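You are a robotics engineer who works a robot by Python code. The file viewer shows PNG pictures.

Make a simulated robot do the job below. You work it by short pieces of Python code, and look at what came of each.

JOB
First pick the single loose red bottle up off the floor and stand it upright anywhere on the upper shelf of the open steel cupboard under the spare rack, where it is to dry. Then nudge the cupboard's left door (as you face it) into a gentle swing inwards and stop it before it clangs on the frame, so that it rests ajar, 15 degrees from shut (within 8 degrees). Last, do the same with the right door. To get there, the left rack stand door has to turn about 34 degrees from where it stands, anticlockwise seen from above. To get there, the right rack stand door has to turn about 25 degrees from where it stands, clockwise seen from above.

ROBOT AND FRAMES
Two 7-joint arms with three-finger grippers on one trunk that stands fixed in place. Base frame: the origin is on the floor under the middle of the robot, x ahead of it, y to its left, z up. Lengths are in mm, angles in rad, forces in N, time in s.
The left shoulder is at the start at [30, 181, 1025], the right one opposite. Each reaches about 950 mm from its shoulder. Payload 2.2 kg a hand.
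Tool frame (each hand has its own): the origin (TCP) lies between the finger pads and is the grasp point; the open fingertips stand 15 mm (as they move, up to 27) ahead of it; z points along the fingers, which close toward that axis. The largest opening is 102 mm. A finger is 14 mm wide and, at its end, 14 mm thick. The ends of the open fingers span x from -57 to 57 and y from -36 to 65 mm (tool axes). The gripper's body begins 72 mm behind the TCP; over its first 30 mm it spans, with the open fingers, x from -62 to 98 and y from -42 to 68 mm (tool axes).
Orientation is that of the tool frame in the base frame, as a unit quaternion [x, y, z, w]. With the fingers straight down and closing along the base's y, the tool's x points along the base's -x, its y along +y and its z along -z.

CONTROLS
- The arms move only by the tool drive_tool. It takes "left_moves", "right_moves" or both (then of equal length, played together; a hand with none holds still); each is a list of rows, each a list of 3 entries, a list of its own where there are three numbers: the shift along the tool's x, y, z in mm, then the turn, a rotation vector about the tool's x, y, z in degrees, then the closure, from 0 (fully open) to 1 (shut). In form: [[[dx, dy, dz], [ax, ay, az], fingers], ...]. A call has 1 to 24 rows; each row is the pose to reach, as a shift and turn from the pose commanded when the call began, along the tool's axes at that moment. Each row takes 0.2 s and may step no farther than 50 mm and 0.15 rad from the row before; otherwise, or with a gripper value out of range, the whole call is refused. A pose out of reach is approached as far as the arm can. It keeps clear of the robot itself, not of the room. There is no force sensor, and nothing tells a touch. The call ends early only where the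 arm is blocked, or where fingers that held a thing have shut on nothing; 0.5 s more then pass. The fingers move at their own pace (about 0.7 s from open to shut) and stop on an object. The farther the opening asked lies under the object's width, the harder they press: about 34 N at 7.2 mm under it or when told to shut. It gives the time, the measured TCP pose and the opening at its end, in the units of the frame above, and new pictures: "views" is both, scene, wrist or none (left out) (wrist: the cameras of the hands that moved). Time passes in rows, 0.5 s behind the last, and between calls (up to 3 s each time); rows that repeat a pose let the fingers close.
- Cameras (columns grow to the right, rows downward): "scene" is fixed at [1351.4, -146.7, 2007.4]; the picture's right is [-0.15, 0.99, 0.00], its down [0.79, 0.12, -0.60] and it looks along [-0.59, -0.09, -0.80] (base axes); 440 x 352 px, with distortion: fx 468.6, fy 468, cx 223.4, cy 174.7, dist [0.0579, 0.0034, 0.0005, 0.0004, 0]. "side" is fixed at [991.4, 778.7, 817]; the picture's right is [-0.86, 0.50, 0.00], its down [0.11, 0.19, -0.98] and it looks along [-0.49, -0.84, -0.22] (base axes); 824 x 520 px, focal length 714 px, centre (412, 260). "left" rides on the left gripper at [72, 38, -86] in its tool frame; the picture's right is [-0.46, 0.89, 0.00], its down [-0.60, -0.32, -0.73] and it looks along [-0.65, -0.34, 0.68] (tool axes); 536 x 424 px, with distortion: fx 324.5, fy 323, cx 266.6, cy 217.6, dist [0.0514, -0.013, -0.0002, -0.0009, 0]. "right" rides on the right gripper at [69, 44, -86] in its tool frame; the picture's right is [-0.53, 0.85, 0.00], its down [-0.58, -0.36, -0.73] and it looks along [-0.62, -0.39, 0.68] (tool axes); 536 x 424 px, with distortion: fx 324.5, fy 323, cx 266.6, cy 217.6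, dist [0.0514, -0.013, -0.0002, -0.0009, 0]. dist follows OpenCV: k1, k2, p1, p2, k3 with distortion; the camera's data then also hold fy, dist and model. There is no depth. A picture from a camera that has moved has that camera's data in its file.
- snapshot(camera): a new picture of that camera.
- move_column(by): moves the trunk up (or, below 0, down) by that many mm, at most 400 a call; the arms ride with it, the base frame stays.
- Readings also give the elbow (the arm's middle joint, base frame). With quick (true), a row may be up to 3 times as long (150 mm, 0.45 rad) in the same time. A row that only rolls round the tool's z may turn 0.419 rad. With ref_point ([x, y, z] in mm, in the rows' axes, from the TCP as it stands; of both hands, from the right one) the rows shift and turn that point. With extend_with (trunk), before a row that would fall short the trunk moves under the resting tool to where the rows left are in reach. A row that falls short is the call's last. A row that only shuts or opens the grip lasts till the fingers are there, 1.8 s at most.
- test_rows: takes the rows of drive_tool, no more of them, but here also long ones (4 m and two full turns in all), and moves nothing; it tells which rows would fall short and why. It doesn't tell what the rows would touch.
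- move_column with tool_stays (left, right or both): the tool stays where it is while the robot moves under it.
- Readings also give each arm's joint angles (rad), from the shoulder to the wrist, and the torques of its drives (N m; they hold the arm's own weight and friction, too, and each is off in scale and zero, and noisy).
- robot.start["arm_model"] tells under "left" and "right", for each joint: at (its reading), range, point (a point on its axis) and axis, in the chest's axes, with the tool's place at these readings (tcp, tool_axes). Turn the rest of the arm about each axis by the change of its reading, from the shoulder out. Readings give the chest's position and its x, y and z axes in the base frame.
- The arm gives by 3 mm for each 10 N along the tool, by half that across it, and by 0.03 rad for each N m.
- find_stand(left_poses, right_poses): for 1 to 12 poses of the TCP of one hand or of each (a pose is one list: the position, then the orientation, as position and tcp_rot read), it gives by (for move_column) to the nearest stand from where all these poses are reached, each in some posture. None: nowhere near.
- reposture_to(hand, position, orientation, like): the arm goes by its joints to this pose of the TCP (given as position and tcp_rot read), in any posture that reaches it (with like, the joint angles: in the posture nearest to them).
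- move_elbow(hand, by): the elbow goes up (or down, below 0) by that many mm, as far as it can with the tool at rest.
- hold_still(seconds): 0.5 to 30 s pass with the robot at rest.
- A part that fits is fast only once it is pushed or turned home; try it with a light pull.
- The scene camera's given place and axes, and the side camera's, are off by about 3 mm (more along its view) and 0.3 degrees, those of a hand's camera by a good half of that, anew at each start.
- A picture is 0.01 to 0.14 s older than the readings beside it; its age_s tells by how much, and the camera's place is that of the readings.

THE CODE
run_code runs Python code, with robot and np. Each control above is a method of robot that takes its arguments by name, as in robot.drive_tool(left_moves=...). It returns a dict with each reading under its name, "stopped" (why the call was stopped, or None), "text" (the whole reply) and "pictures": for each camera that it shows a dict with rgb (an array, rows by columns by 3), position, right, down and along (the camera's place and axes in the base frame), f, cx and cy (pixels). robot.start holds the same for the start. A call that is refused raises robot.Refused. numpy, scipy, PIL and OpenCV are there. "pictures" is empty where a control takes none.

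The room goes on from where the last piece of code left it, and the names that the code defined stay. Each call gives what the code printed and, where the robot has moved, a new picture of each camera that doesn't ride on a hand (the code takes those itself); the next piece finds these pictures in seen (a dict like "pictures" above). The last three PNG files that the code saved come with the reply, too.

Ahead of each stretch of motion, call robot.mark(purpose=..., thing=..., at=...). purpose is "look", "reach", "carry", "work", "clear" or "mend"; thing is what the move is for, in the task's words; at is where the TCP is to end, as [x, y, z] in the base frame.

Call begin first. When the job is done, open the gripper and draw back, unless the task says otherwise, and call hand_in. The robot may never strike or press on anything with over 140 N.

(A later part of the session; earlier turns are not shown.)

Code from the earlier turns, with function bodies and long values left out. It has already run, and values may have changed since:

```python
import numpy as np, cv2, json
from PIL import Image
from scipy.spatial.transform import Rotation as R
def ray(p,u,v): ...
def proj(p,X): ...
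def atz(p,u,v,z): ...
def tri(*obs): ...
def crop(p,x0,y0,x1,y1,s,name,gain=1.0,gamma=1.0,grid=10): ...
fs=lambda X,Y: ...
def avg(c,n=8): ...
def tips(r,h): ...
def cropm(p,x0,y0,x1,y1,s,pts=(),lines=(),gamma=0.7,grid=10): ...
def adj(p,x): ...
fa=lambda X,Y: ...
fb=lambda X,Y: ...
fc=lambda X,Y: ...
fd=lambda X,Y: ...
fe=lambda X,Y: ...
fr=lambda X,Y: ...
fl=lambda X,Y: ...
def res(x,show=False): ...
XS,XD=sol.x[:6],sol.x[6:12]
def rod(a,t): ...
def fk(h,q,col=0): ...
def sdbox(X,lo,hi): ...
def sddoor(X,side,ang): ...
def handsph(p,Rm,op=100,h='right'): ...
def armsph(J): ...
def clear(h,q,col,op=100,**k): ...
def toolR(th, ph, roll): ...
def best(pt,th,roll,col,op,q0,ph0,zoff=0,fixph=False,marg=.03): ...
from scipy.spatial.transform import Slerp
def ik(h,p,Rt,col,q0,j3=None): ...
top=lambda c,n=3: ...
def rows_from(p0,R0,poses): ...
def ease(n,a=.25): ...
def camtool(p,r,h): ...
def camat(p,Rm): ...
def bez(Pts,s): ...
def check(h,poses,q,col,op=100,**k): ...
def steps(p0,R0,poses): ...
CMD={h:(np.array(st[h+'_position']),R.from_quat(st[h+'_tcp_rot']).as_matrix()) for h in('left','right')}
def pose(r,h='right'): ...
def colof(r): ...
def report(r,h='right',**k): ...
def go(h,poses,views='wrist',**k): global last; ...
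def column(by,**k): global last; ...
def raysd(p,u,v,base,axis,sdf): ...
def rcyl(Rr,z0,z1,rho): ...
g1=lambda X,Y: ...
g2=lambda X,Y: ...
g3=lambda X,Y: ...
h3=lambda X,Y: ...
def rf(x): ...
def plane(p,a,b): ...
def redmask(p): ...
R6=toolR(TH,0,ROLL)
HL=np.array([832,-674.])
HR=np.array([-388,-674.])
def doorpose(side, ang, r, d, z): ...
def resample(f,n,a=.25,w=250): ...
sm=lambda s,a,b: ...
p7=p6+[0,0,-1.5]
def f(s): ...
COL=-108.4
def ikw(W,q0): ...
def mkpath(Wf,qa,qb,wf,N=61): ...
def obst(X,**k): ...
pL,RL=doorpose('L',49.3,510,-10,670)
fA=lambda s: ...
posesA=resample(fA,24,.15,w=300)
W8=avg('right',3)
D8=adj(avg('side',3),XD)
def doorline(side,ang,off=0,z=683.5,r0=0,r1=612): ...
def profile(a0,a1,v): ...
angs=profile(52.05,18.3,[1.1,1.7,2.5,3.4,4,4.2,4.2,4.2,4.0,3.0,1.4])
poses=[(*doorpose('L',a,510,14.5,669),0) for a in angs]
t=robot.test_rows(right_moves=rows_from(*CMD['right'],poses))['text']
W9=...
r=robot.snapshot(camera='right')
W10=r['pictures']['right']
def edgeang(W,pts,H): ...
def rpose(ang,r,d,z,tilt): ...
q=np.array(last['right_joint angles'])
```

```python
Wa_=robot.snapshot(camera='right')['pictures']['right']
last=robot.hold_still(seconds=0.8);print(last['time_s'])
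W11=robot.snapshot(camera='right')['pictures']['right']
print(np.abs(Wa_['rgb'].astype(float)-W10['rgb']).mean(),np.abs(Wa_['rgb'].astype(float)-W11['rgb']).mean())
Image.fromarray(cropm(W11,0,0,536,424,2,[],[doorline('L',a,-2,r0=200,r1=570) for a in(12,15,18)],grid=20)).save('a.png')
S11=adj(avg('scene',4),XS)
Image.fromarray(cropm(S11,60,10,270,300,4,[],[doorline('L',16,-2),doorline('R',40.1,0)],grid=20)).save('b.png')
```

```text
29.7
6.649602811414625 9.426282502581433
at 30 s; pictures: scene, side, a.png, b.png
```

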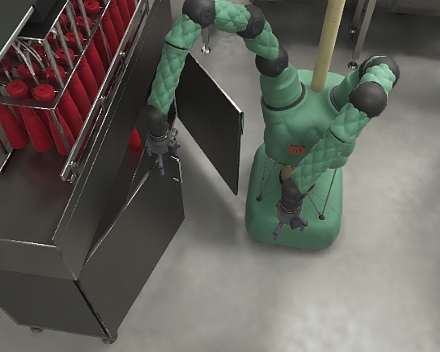

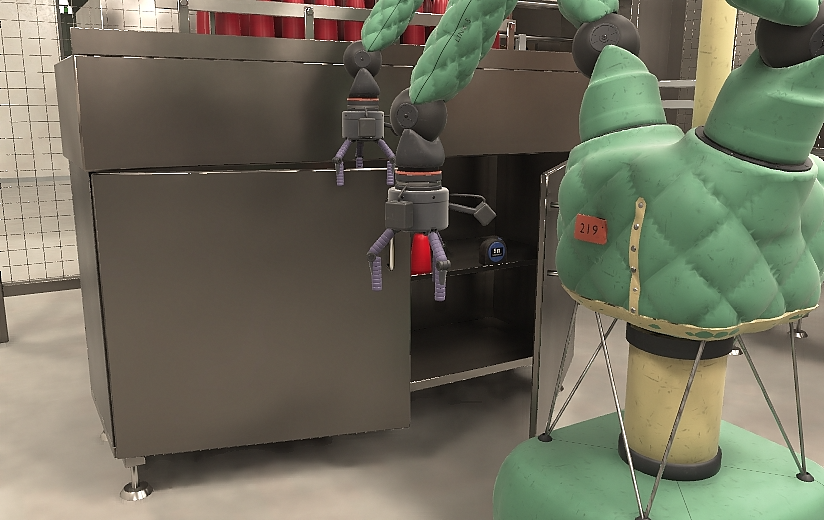

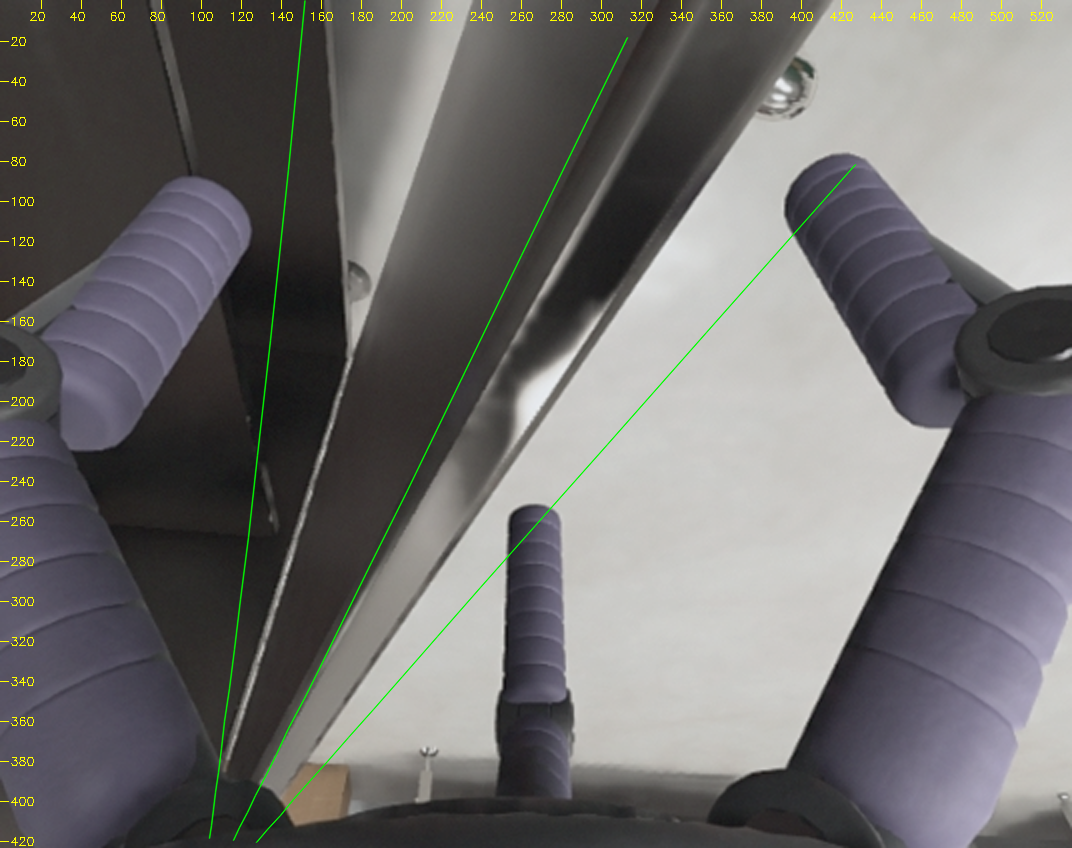

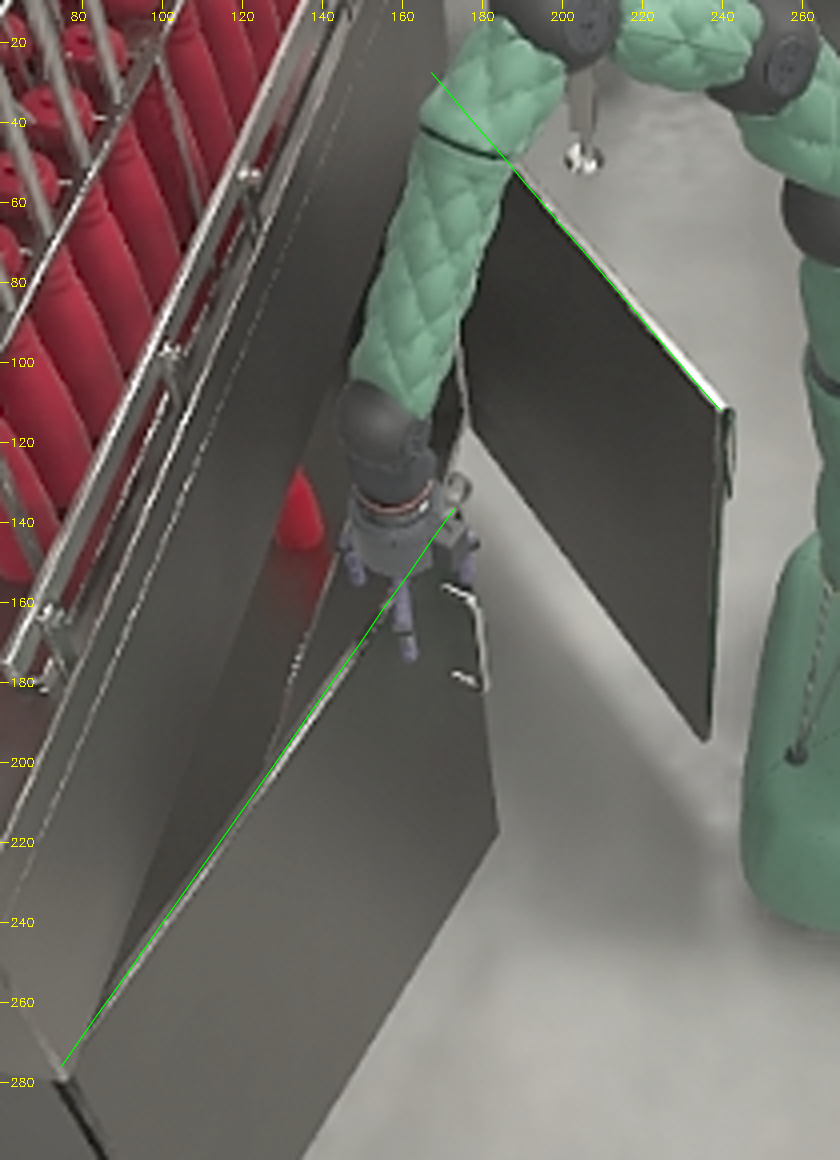

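```python
def edgeu(W,v,u0,u1):
    g=W['rgb'][v-1:v+2,u0:u1].astype(float).mean((0,2));d=np.diff(g);i=d.argmax();w=np.maximum(d[max(0,i-2):i+3],0);return round(u0+.5+(w*np.arange(max(0,i-2),i+3)).sum()/w.sum(),1)
W12=robot.snapshot(camera='right')['pictures']['right']
print([edgeu(W,10,390,480) for W in(W9,W10,Wa_,W11,W12)],[W['age_s'] for W in(W9,W10,Wa_,W11,W12)])
def rpose(ang,r,d,z,tilt):
    p,_=doorpose('R',ang,r,d,z);a=np.radians(ang);n=np.array([-np.sin(a),np.cos(a),0])
    return p,rod(n,np.radians(-tilt))@toolR(0,-ang,240)
RR=430
pR,RRm=rpose(40.3,RR,-12,668,20)
pc,Rc=CMD['right'];sl=Slerp([0,1],R.from_matrix([Rc,RRm]))
fB=lambda s:(bez([pc,pc+[0,0,55],pc+[0,0,105],[150,-540,735],pR+[45,-50,110],pR+[-5,-3,110],pR+[-3,0,50],pR],s),sl(sm(s,.15,.85)).as_matrix(),0)
posesB=resample(fB,17,.22,w=250)
q=check('right',posesB,last['right_joint angles'],COL,aL=15.7,aR=40.3);print(steps(pc,Rc,posesB))
print(robot.test_rows(right_moves=rows_from(*CMD['right'],posesB))['text'])
for a in(40,33,25,18):q=check('right',[(*rpose(a,RR,12.5,668,20),0)],q,COL,aL=15.7,aR=a)
```

```text
[np.float64(460.7), np.float64(429.6), np.float64(429.6), np.float64(408.9), np.float64(408.9)] [0.094, 0.091, 0.091, 0.092, 0.092]
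[ 343. -528.  675.] [ 0.81  0.2   0.42  1.7  -0.43  0.61 -1.21] 0.0 [(17, 'Ldoor'), (66, 'apron'), (110, 'rack')]
[ 341. -528.  694.] [ 0.8   0.16  0.4   1.72 -0.41  0.64 -1.23] 0.0 [(17, 'Ldoor'), (66, 'apron'), (110, 'rack')]
[ 324. -527.  720.] [ 0.82  0.09  0.38  1.77 -0.39  0.67 -1.27] 0.0 [(25, 'Ldoor'), (66, 'apron'), (111, 'rack')]
[ 287. -523.  737.] [ 0.88 -0.    0.38  1.86 -0.33  0.67 -1.32] 0.0 [(36, 'Ldoor'), (71, 'apron'), (111, 'rack')]
[ 246. -517.  745.] [ 0.96 -0.08  0.38  1.94 -0.26  0.66 -1.37] 0.0 [(44, 'Ldoor'), (79, 'apron'), (111, 'rack')]
[ 207. -508.  750.] [ 1.06 -0.15  0.38  2.01 -0.17  0.65 -1.43] 0.0 [(49, 'Ldoor'), (89, 'apron'), (113, 'rack')]
[ 169. -498.  754.] [ 1.17 -0.21  0.38  2.08 -0.08  0.65 -1.52] 0.0 [(57, 'Ldoor'), (102, 'apron'), (117, 'rack')]
[ 131. -487.  756.] [ 1.29 -0.27  0.38  2.13  0.02  0.66 -1.61] 0.0 [(79, 'Ldoor'), (117, 'apron'), (122, 'rack')]
[  95. -474.  758.] [ 1.42 -0.31  0.38  2.18  0.11  0.68 -1.71] 0.0 [(109, 'Ldoor'), (115, 'Rdoor'), (128, 'apron')]
[  60. -460.  758.] [ 1.57 -0.33  0.39  2.21  0.2   0.71 -1.82] 0.0 [(93, 'Rdoor'), (138, 'rack'), (139, 'apron')]
[  25. -445.  757.] [ 1.72 -0.35  0.4   2.23  0.27  0.75 -1.92] 0.0 [(77, 'Rdoor'), (149, 'rack'), (150, 'apron')]
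[  -7. -429.  754.] [ 1.88 -0.34  0.41  2.24  0.33  0.78 -2.  ] 0.0 [(47, 'Rdoor'), (161, 'apron'), (162, 'rack')]
[ -38. -411.  745.] [ 2.03 -0.31  0.44  2.24  0.37  0.8  -2.08] 0.0 [(27, 'Rdoor'), (172, 'apron'), (177, 'rack')]
[ -62. -394.  723.] [ 2.13 -0.25  0.49  2.22  0.41  0.77 -2.15] 0.0 [(17, 'Rdoor'), (181, 'apron'), (194, 'rack')]
[ -69. -388.  693.] [ 2.14 -0.19  0.55  2.19  0.46  0.69 -2.22] 0.0 [(23, 'Rdoor'), (184, 'apron'), (200, 'rack')]
[ -68. -387.  674.] [ 2.13 -0.15  0.58  2.17  0.49  0.64 -2.24] 0.0 [(23, 'Rdoor'), (185, 'apron'), (201, 'rack')]
[ -68. -387.  668.] [ 2.13 -0.14  0.59  2.16  0.5   0.63 -2.25] 0.0 [(23, 'Rdoor'), (185, 'apron'), (201, 'rack')]
(np.float64(41.66808819660051), 0.12010581623495117)
every row is in reach
[ -51. -407.  668.] [ 2.05 -0.13  0.57  2.15  0.51  0.63 -2.17] 0.0 [(-1, 'Rdoor'), (165, 'apron'), (181, 'rack')]
[ -21. -450.  668.] [ 1.93 -0.09  0.53  2.1   0.56  0.64 -1.98] 0.0 [(-1, 'Rdoor'), (129, 'apron'), (145, 'rack')]
[   7. -504.  668.] [ 1.83 -0.02  0.48  2.01  0.61  0.66 -1.76] 0.0 [(-1, 'Rdoor'), (85, 'apron'), (102, 'rack')]
[  25. -553.  668.] [ 1.77  0.05  0.44  1.92  0.62  0.67 -1.58] 0.0 [(-1, 'Rdoor'), (37, 'apron'), (61, 'rack')]
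at 30 s; pictures: scene, side
```

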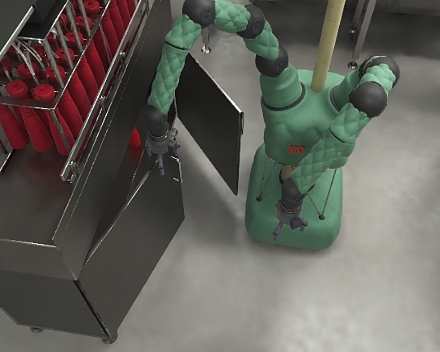

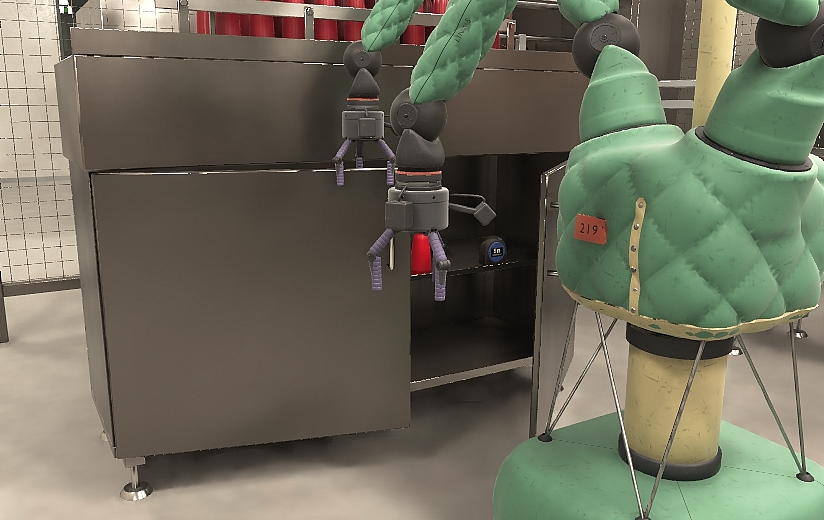

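```python
for i,p in[(11,(-8,-427,757)),(12,(-41,-406,751)),(13,(-64,-391,729)),(14,(-69,-387,697))]:
    posesB[i]=(np.array(p,float),posesB[i][1],0)
def finemin(p0,R0,poses,**k):
    a=[(p0,R0,0)]+list(poses);m={}
    for x,y in zip(a,a[1:]):
        sl=Slerp([0,1],R.from_matrix([x[1],y[1]]))
        for t in(.25,.5,.75,1):
            Sp=handsph(x[0]+(y[0]-x[0])*t,sl(t).as_matrix())
            for n,d in obst(Sp[:,:3],**k).items():m[n]=min(m.get(n,1e9),(d-Sp[:,3]).min())
    return top(m)
fm=finemin(pc,Rc,posesB,aL=15.7,aR=40.6);print(fm,steps(pc,Rc,posesB))
if fm[0][0]>=12:
    robot.mark(purpose='reach',thing="cupboard's right door",at=pR.round().tolist())
    r13=go('right',posesB,aL=15.7)
    W13=avg('right',3)
    Image.fromarray(cropm(W13,0,0,536,424,2,[],[doorline('R',40.3,o,r0=360,r1=610) for o in(-7.5,7.5)],grid=20)).save('a.png')
```

```text
[(17, 'Ldoor'), (18, 'Rdoor'), (66, 'apron')] (np.float64(41.66808819660051), 0.12010581623495117)
stopped None t 33.8 p [ -69.4 -385.3  668.5] err [-1.6  1.4  0.5] [-0.12 -0.02 -0.31] open 99.9
q [2.145, -0.145, 0.599, 2.162, 0.503, 0.635, -2.269] tau [2.07, -10.63, -10.18, -1.69, -0.06, 0.78, 0.03] col -107.5 [0.0, 540.0] [(22, 'Rdoor'), (188, 'apron'), (204, 'rack')]
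at 34 s; pictures: scene, side, a.png
```

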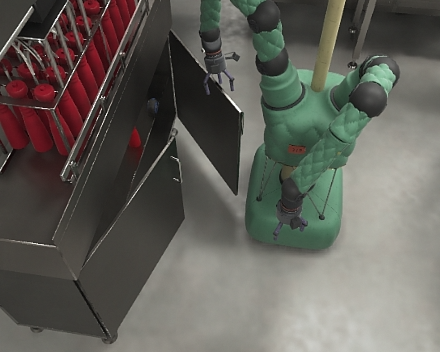

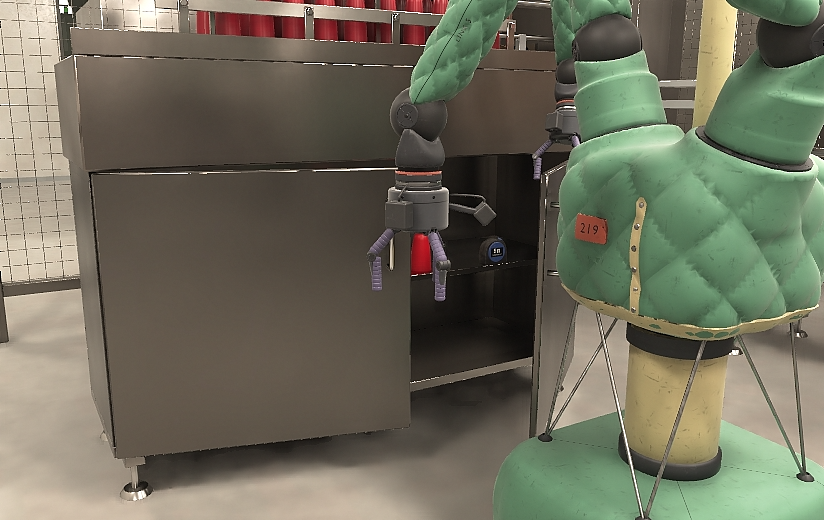

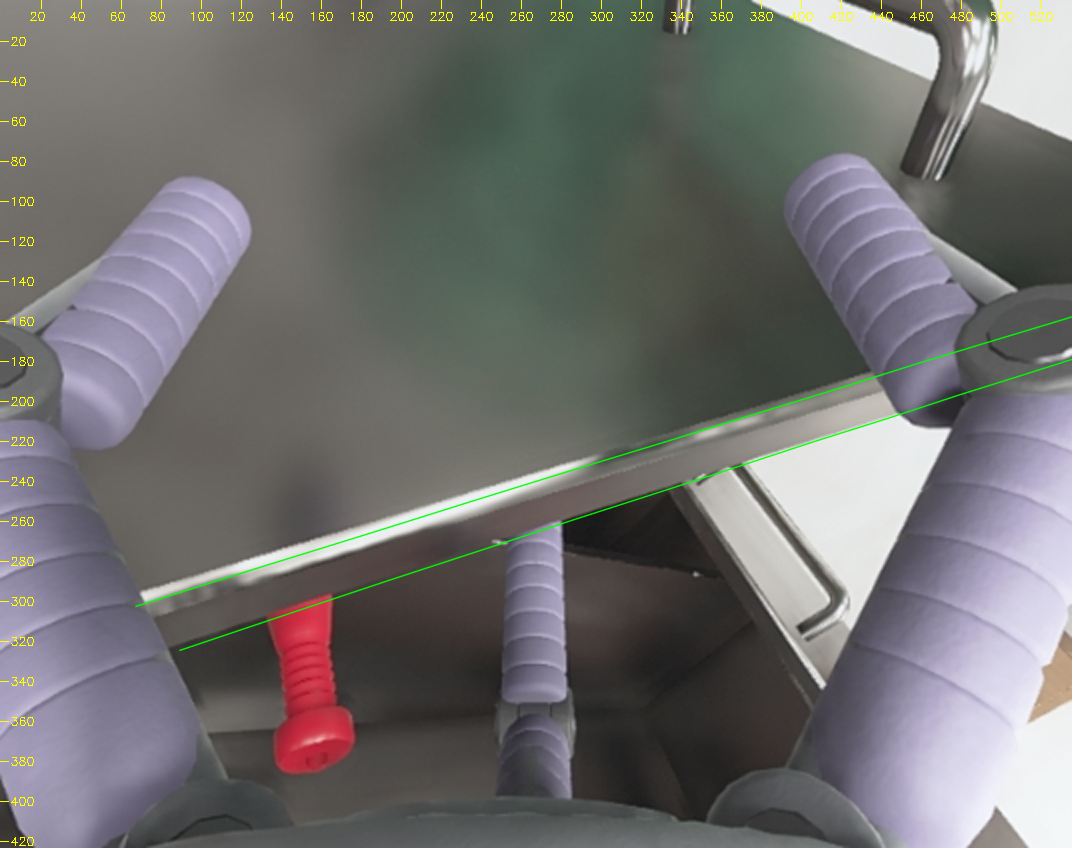

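```python
angs=profile(43.56,18.2,[1.2,1.9,2.6,3.4,3.9,4.1,3.9,3.0,1.4])
poses=[(*rpose(a,RR,12.5,667,20),0) for a in angs]
print(angs.round(1),steps(*CMD['right'],poses),[x for x in top(clear('right',ik('right',*poses[-1][:2],COL,q)[0],COL,aL=15.7,aR=15),5)])
t=robot.test_rows(right_moves=rows_from(*CMD['right'],poses))['text'];print(t)
if t.startswith('every'):
    robot.mark(purpose='work',thing="cupboard's right door",at=poses[-1][0].round().tolist())
    r14=go('right',poses,aL=15.7,aR=15)
    W14=r14['pictures']['right']
    last=robot.hold_still(seconds=1.0)
    W15=robot.snapshot(camera='right')['pictures']['right']
    Image.fromarray(np.vstack([cropm(W,0,140,536,400,2,[],[doorline('R',a,0,r0=380,r1=610) for a in(12,15,18)],grid=20) for W in(W14,W15)])).save('a.png')
```

```text
[42.4 40.5 37.9 34.5 30.6 26.5 22.6 19.6 18.2] (np.float64(30.7281392725936), 0.07144580878163881) [(19, 'Rdoor'), (38, 'apron'), (62, 'rack'), (82, 'rack2'), (143, 'bottle')]
every row is in reach
stopped None t 36.1 p [  23.  -551.4  669. ] err [-1.4  0.2  2. ] [0.22 0.12 0.08] open 99.9
q [1.784, 0.03, 0.457, 1.911, 0.616, 0.682, -1.588] tau [0.59, -15.72, -12.57, -3.05, 0.15, 0.69, -0.07] col -107.5 [0.0, 540.0] [(22, 'Rdoor'), (40, 'apron'), (63, 'rack')]
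at 37 s; pictures: scene, side, a.png
```

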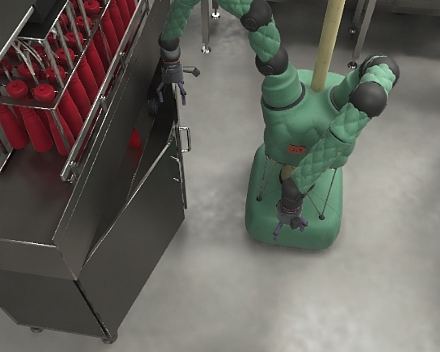

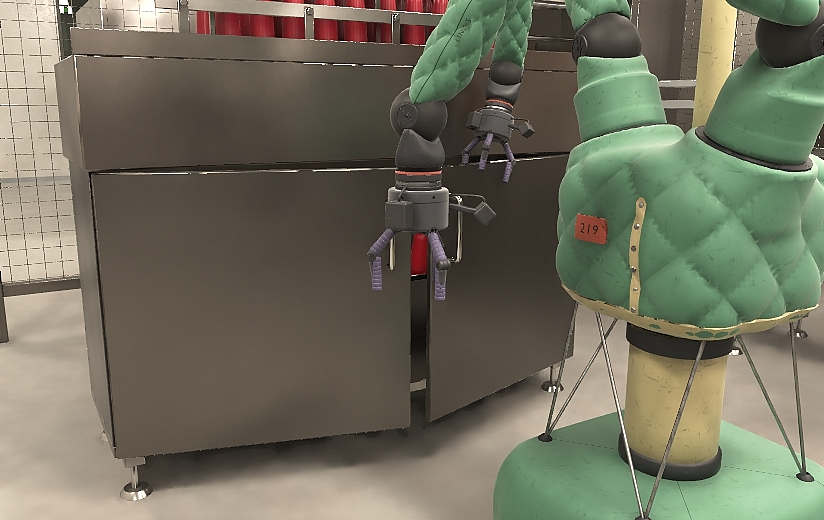

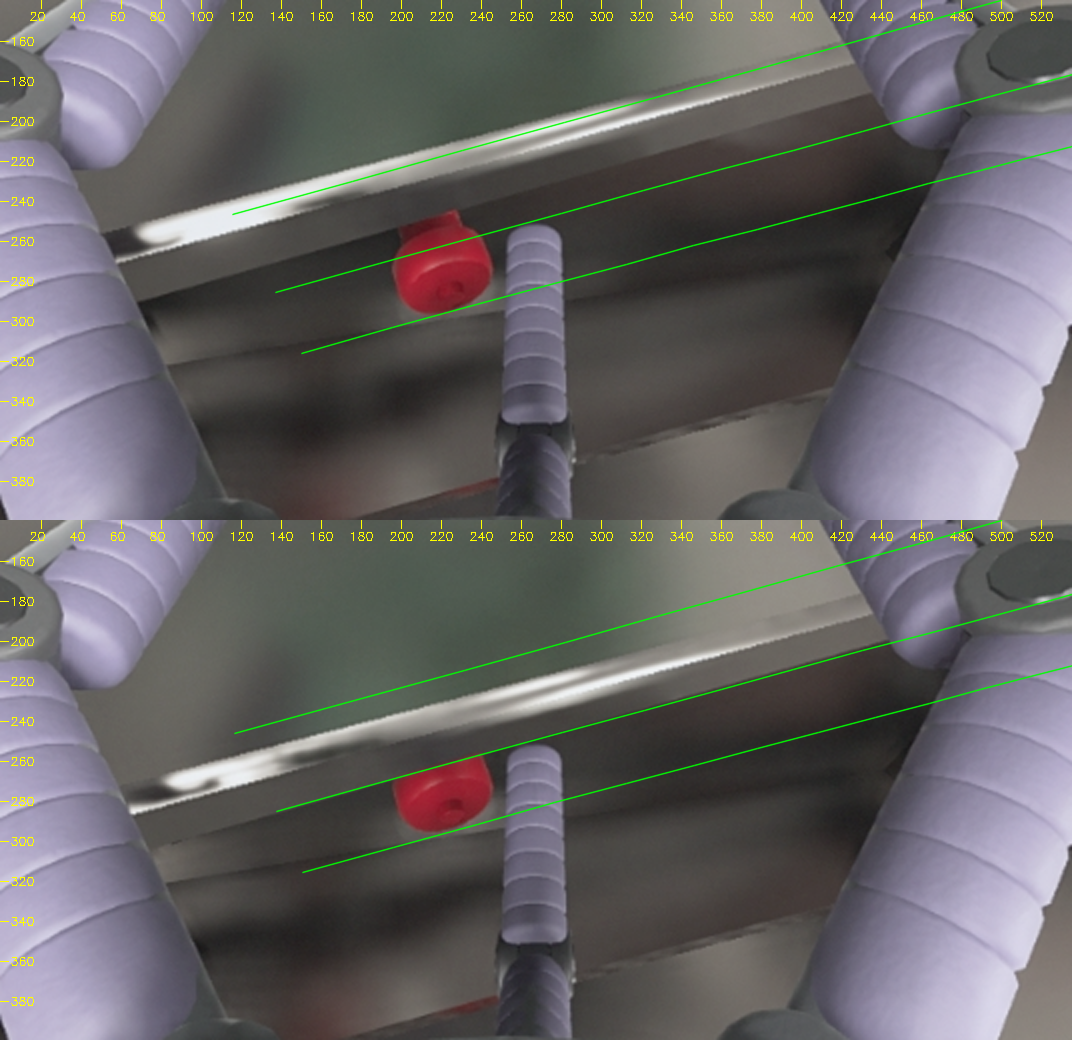

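```python
pc,Rc=CMD['right'];pe=pc+[0,70,135]
poses=resample(lambda s:(bez([pc,pc+[0,0,70],pc+[0,5,110],pe],s),Rc,0),7,.35)
fm=finemin(pc,Rc,poses,aL=15.7,aR=15.9);print(fm)
check('right',poses[-2:],last['right_joint angles'],COL,aL=15.7,aR=15.9)
t=robot.test_rows(right_moves=rows_from(pc,Rc,poses))['text'];print(t)
if fm[0][0]>=10 and t.startswith('every'):
    robot.mark(purpose='clear',thing="cupboard's right door",at=pe.round().tolist())
    r16=go('right',poses,aL=15.7,aR=15.9)
    S16=adj(avg('scene',5),XS);D16=adj(avg('side',3),XD);W16=avg('right',3)
    Image.fromarray(cropm(S16,60,10,220,300,4,[],[doorline(s_,a,0) for s_ in'LR' for a in(7,23)],grid=20)).save('a.png')
    Image.fromarray(cropm(W16,0,0,536,424,2,[],[doorline('R',15,0,r0=380),doorline('L',15,-2,r0=300)],grid=20)).save('b.png')
```

```text
[(14, 'Rdoor'), (38, 'apron'), (80, 'rack')]
[  24. -488.  799.] [ 1.85 -0.33  0.33  2.15  0.49  0.91 -1.47] 0.0 [(97, 'Rdoor'), (101, 'apron'), (125, 'rack')]
[  24. -482.  802.] [ 1.86 -0.35  0.33  2.17  0.49  0.92 -1.47] 0.0 [(100, 'Rdoor'), (108, 'apron'), (132, 'rack')]
every row is in reach
stopped None t 40.0 p [  22.1 -479.9  803.6] err [-2.3  1.7  1.6] [0.15 0.02 0.21] open 99.9
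q [1.874, -0.358, 0.34, 2.162, 0.487, 0.934, -1.487] tau [0.79, -9.04, -10.95, -4.54, 0.21, 0.61, -0.07] col -107.5 [0.0, 540.0] [(104, 'Rdoor'), (111, 'apron'), (135, 'rack')]
at 40 s; pictures: scene, side, a.png, b.png
```

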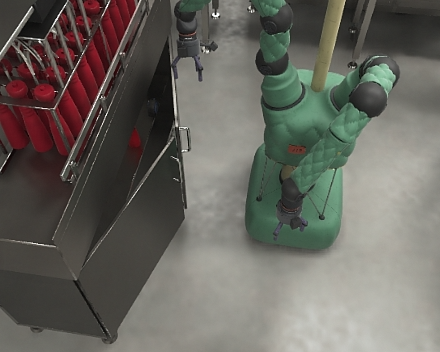

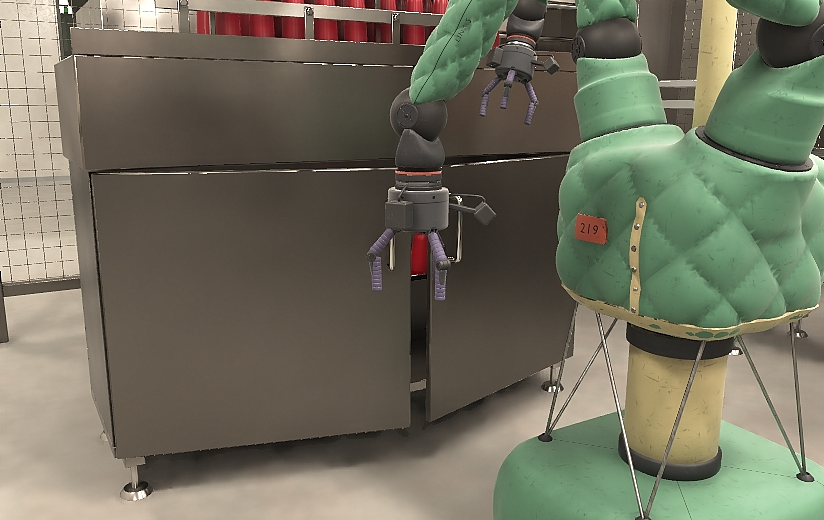

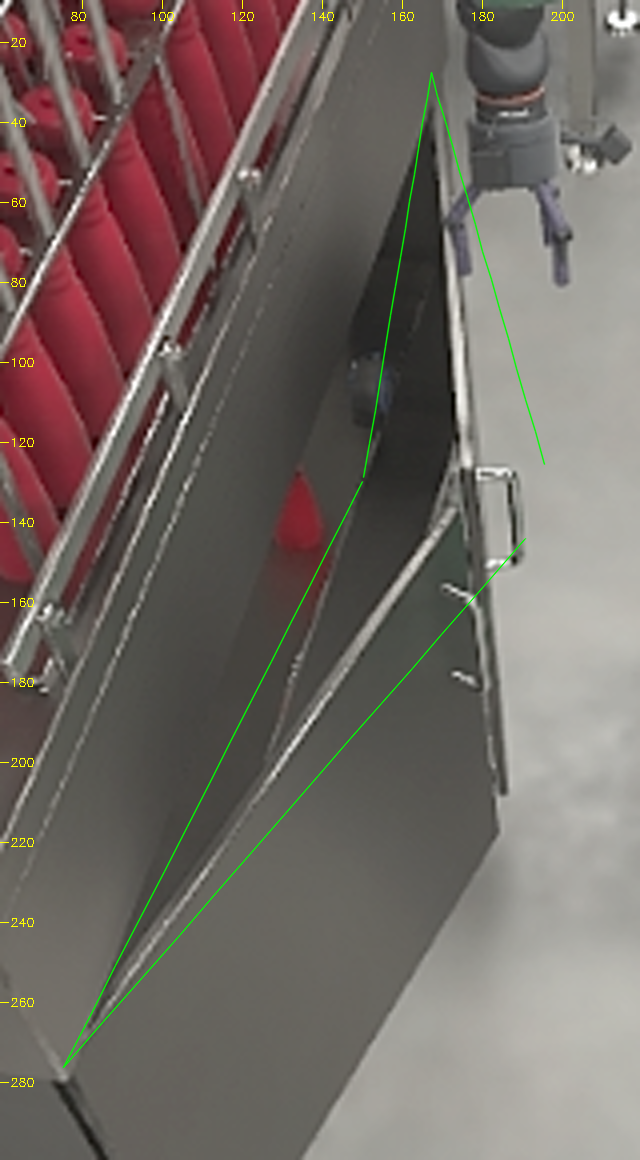

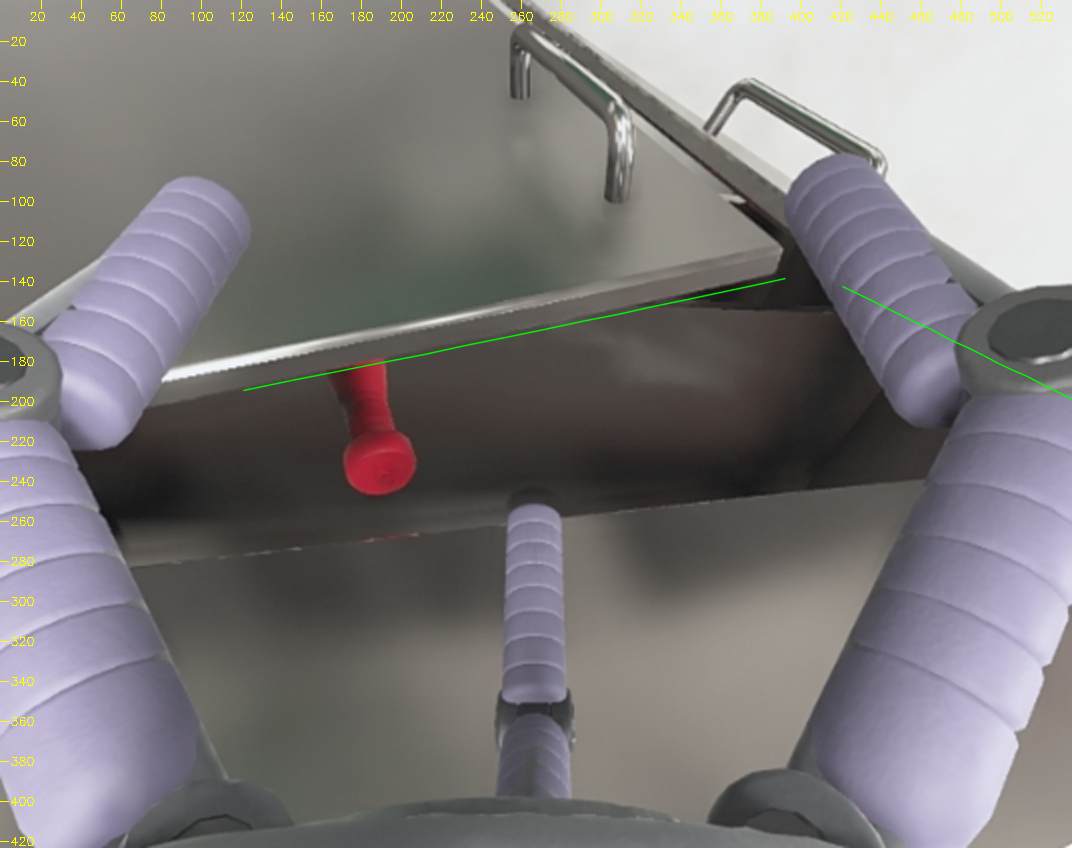

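Request:
hand_in()

```text
Handed in.
```

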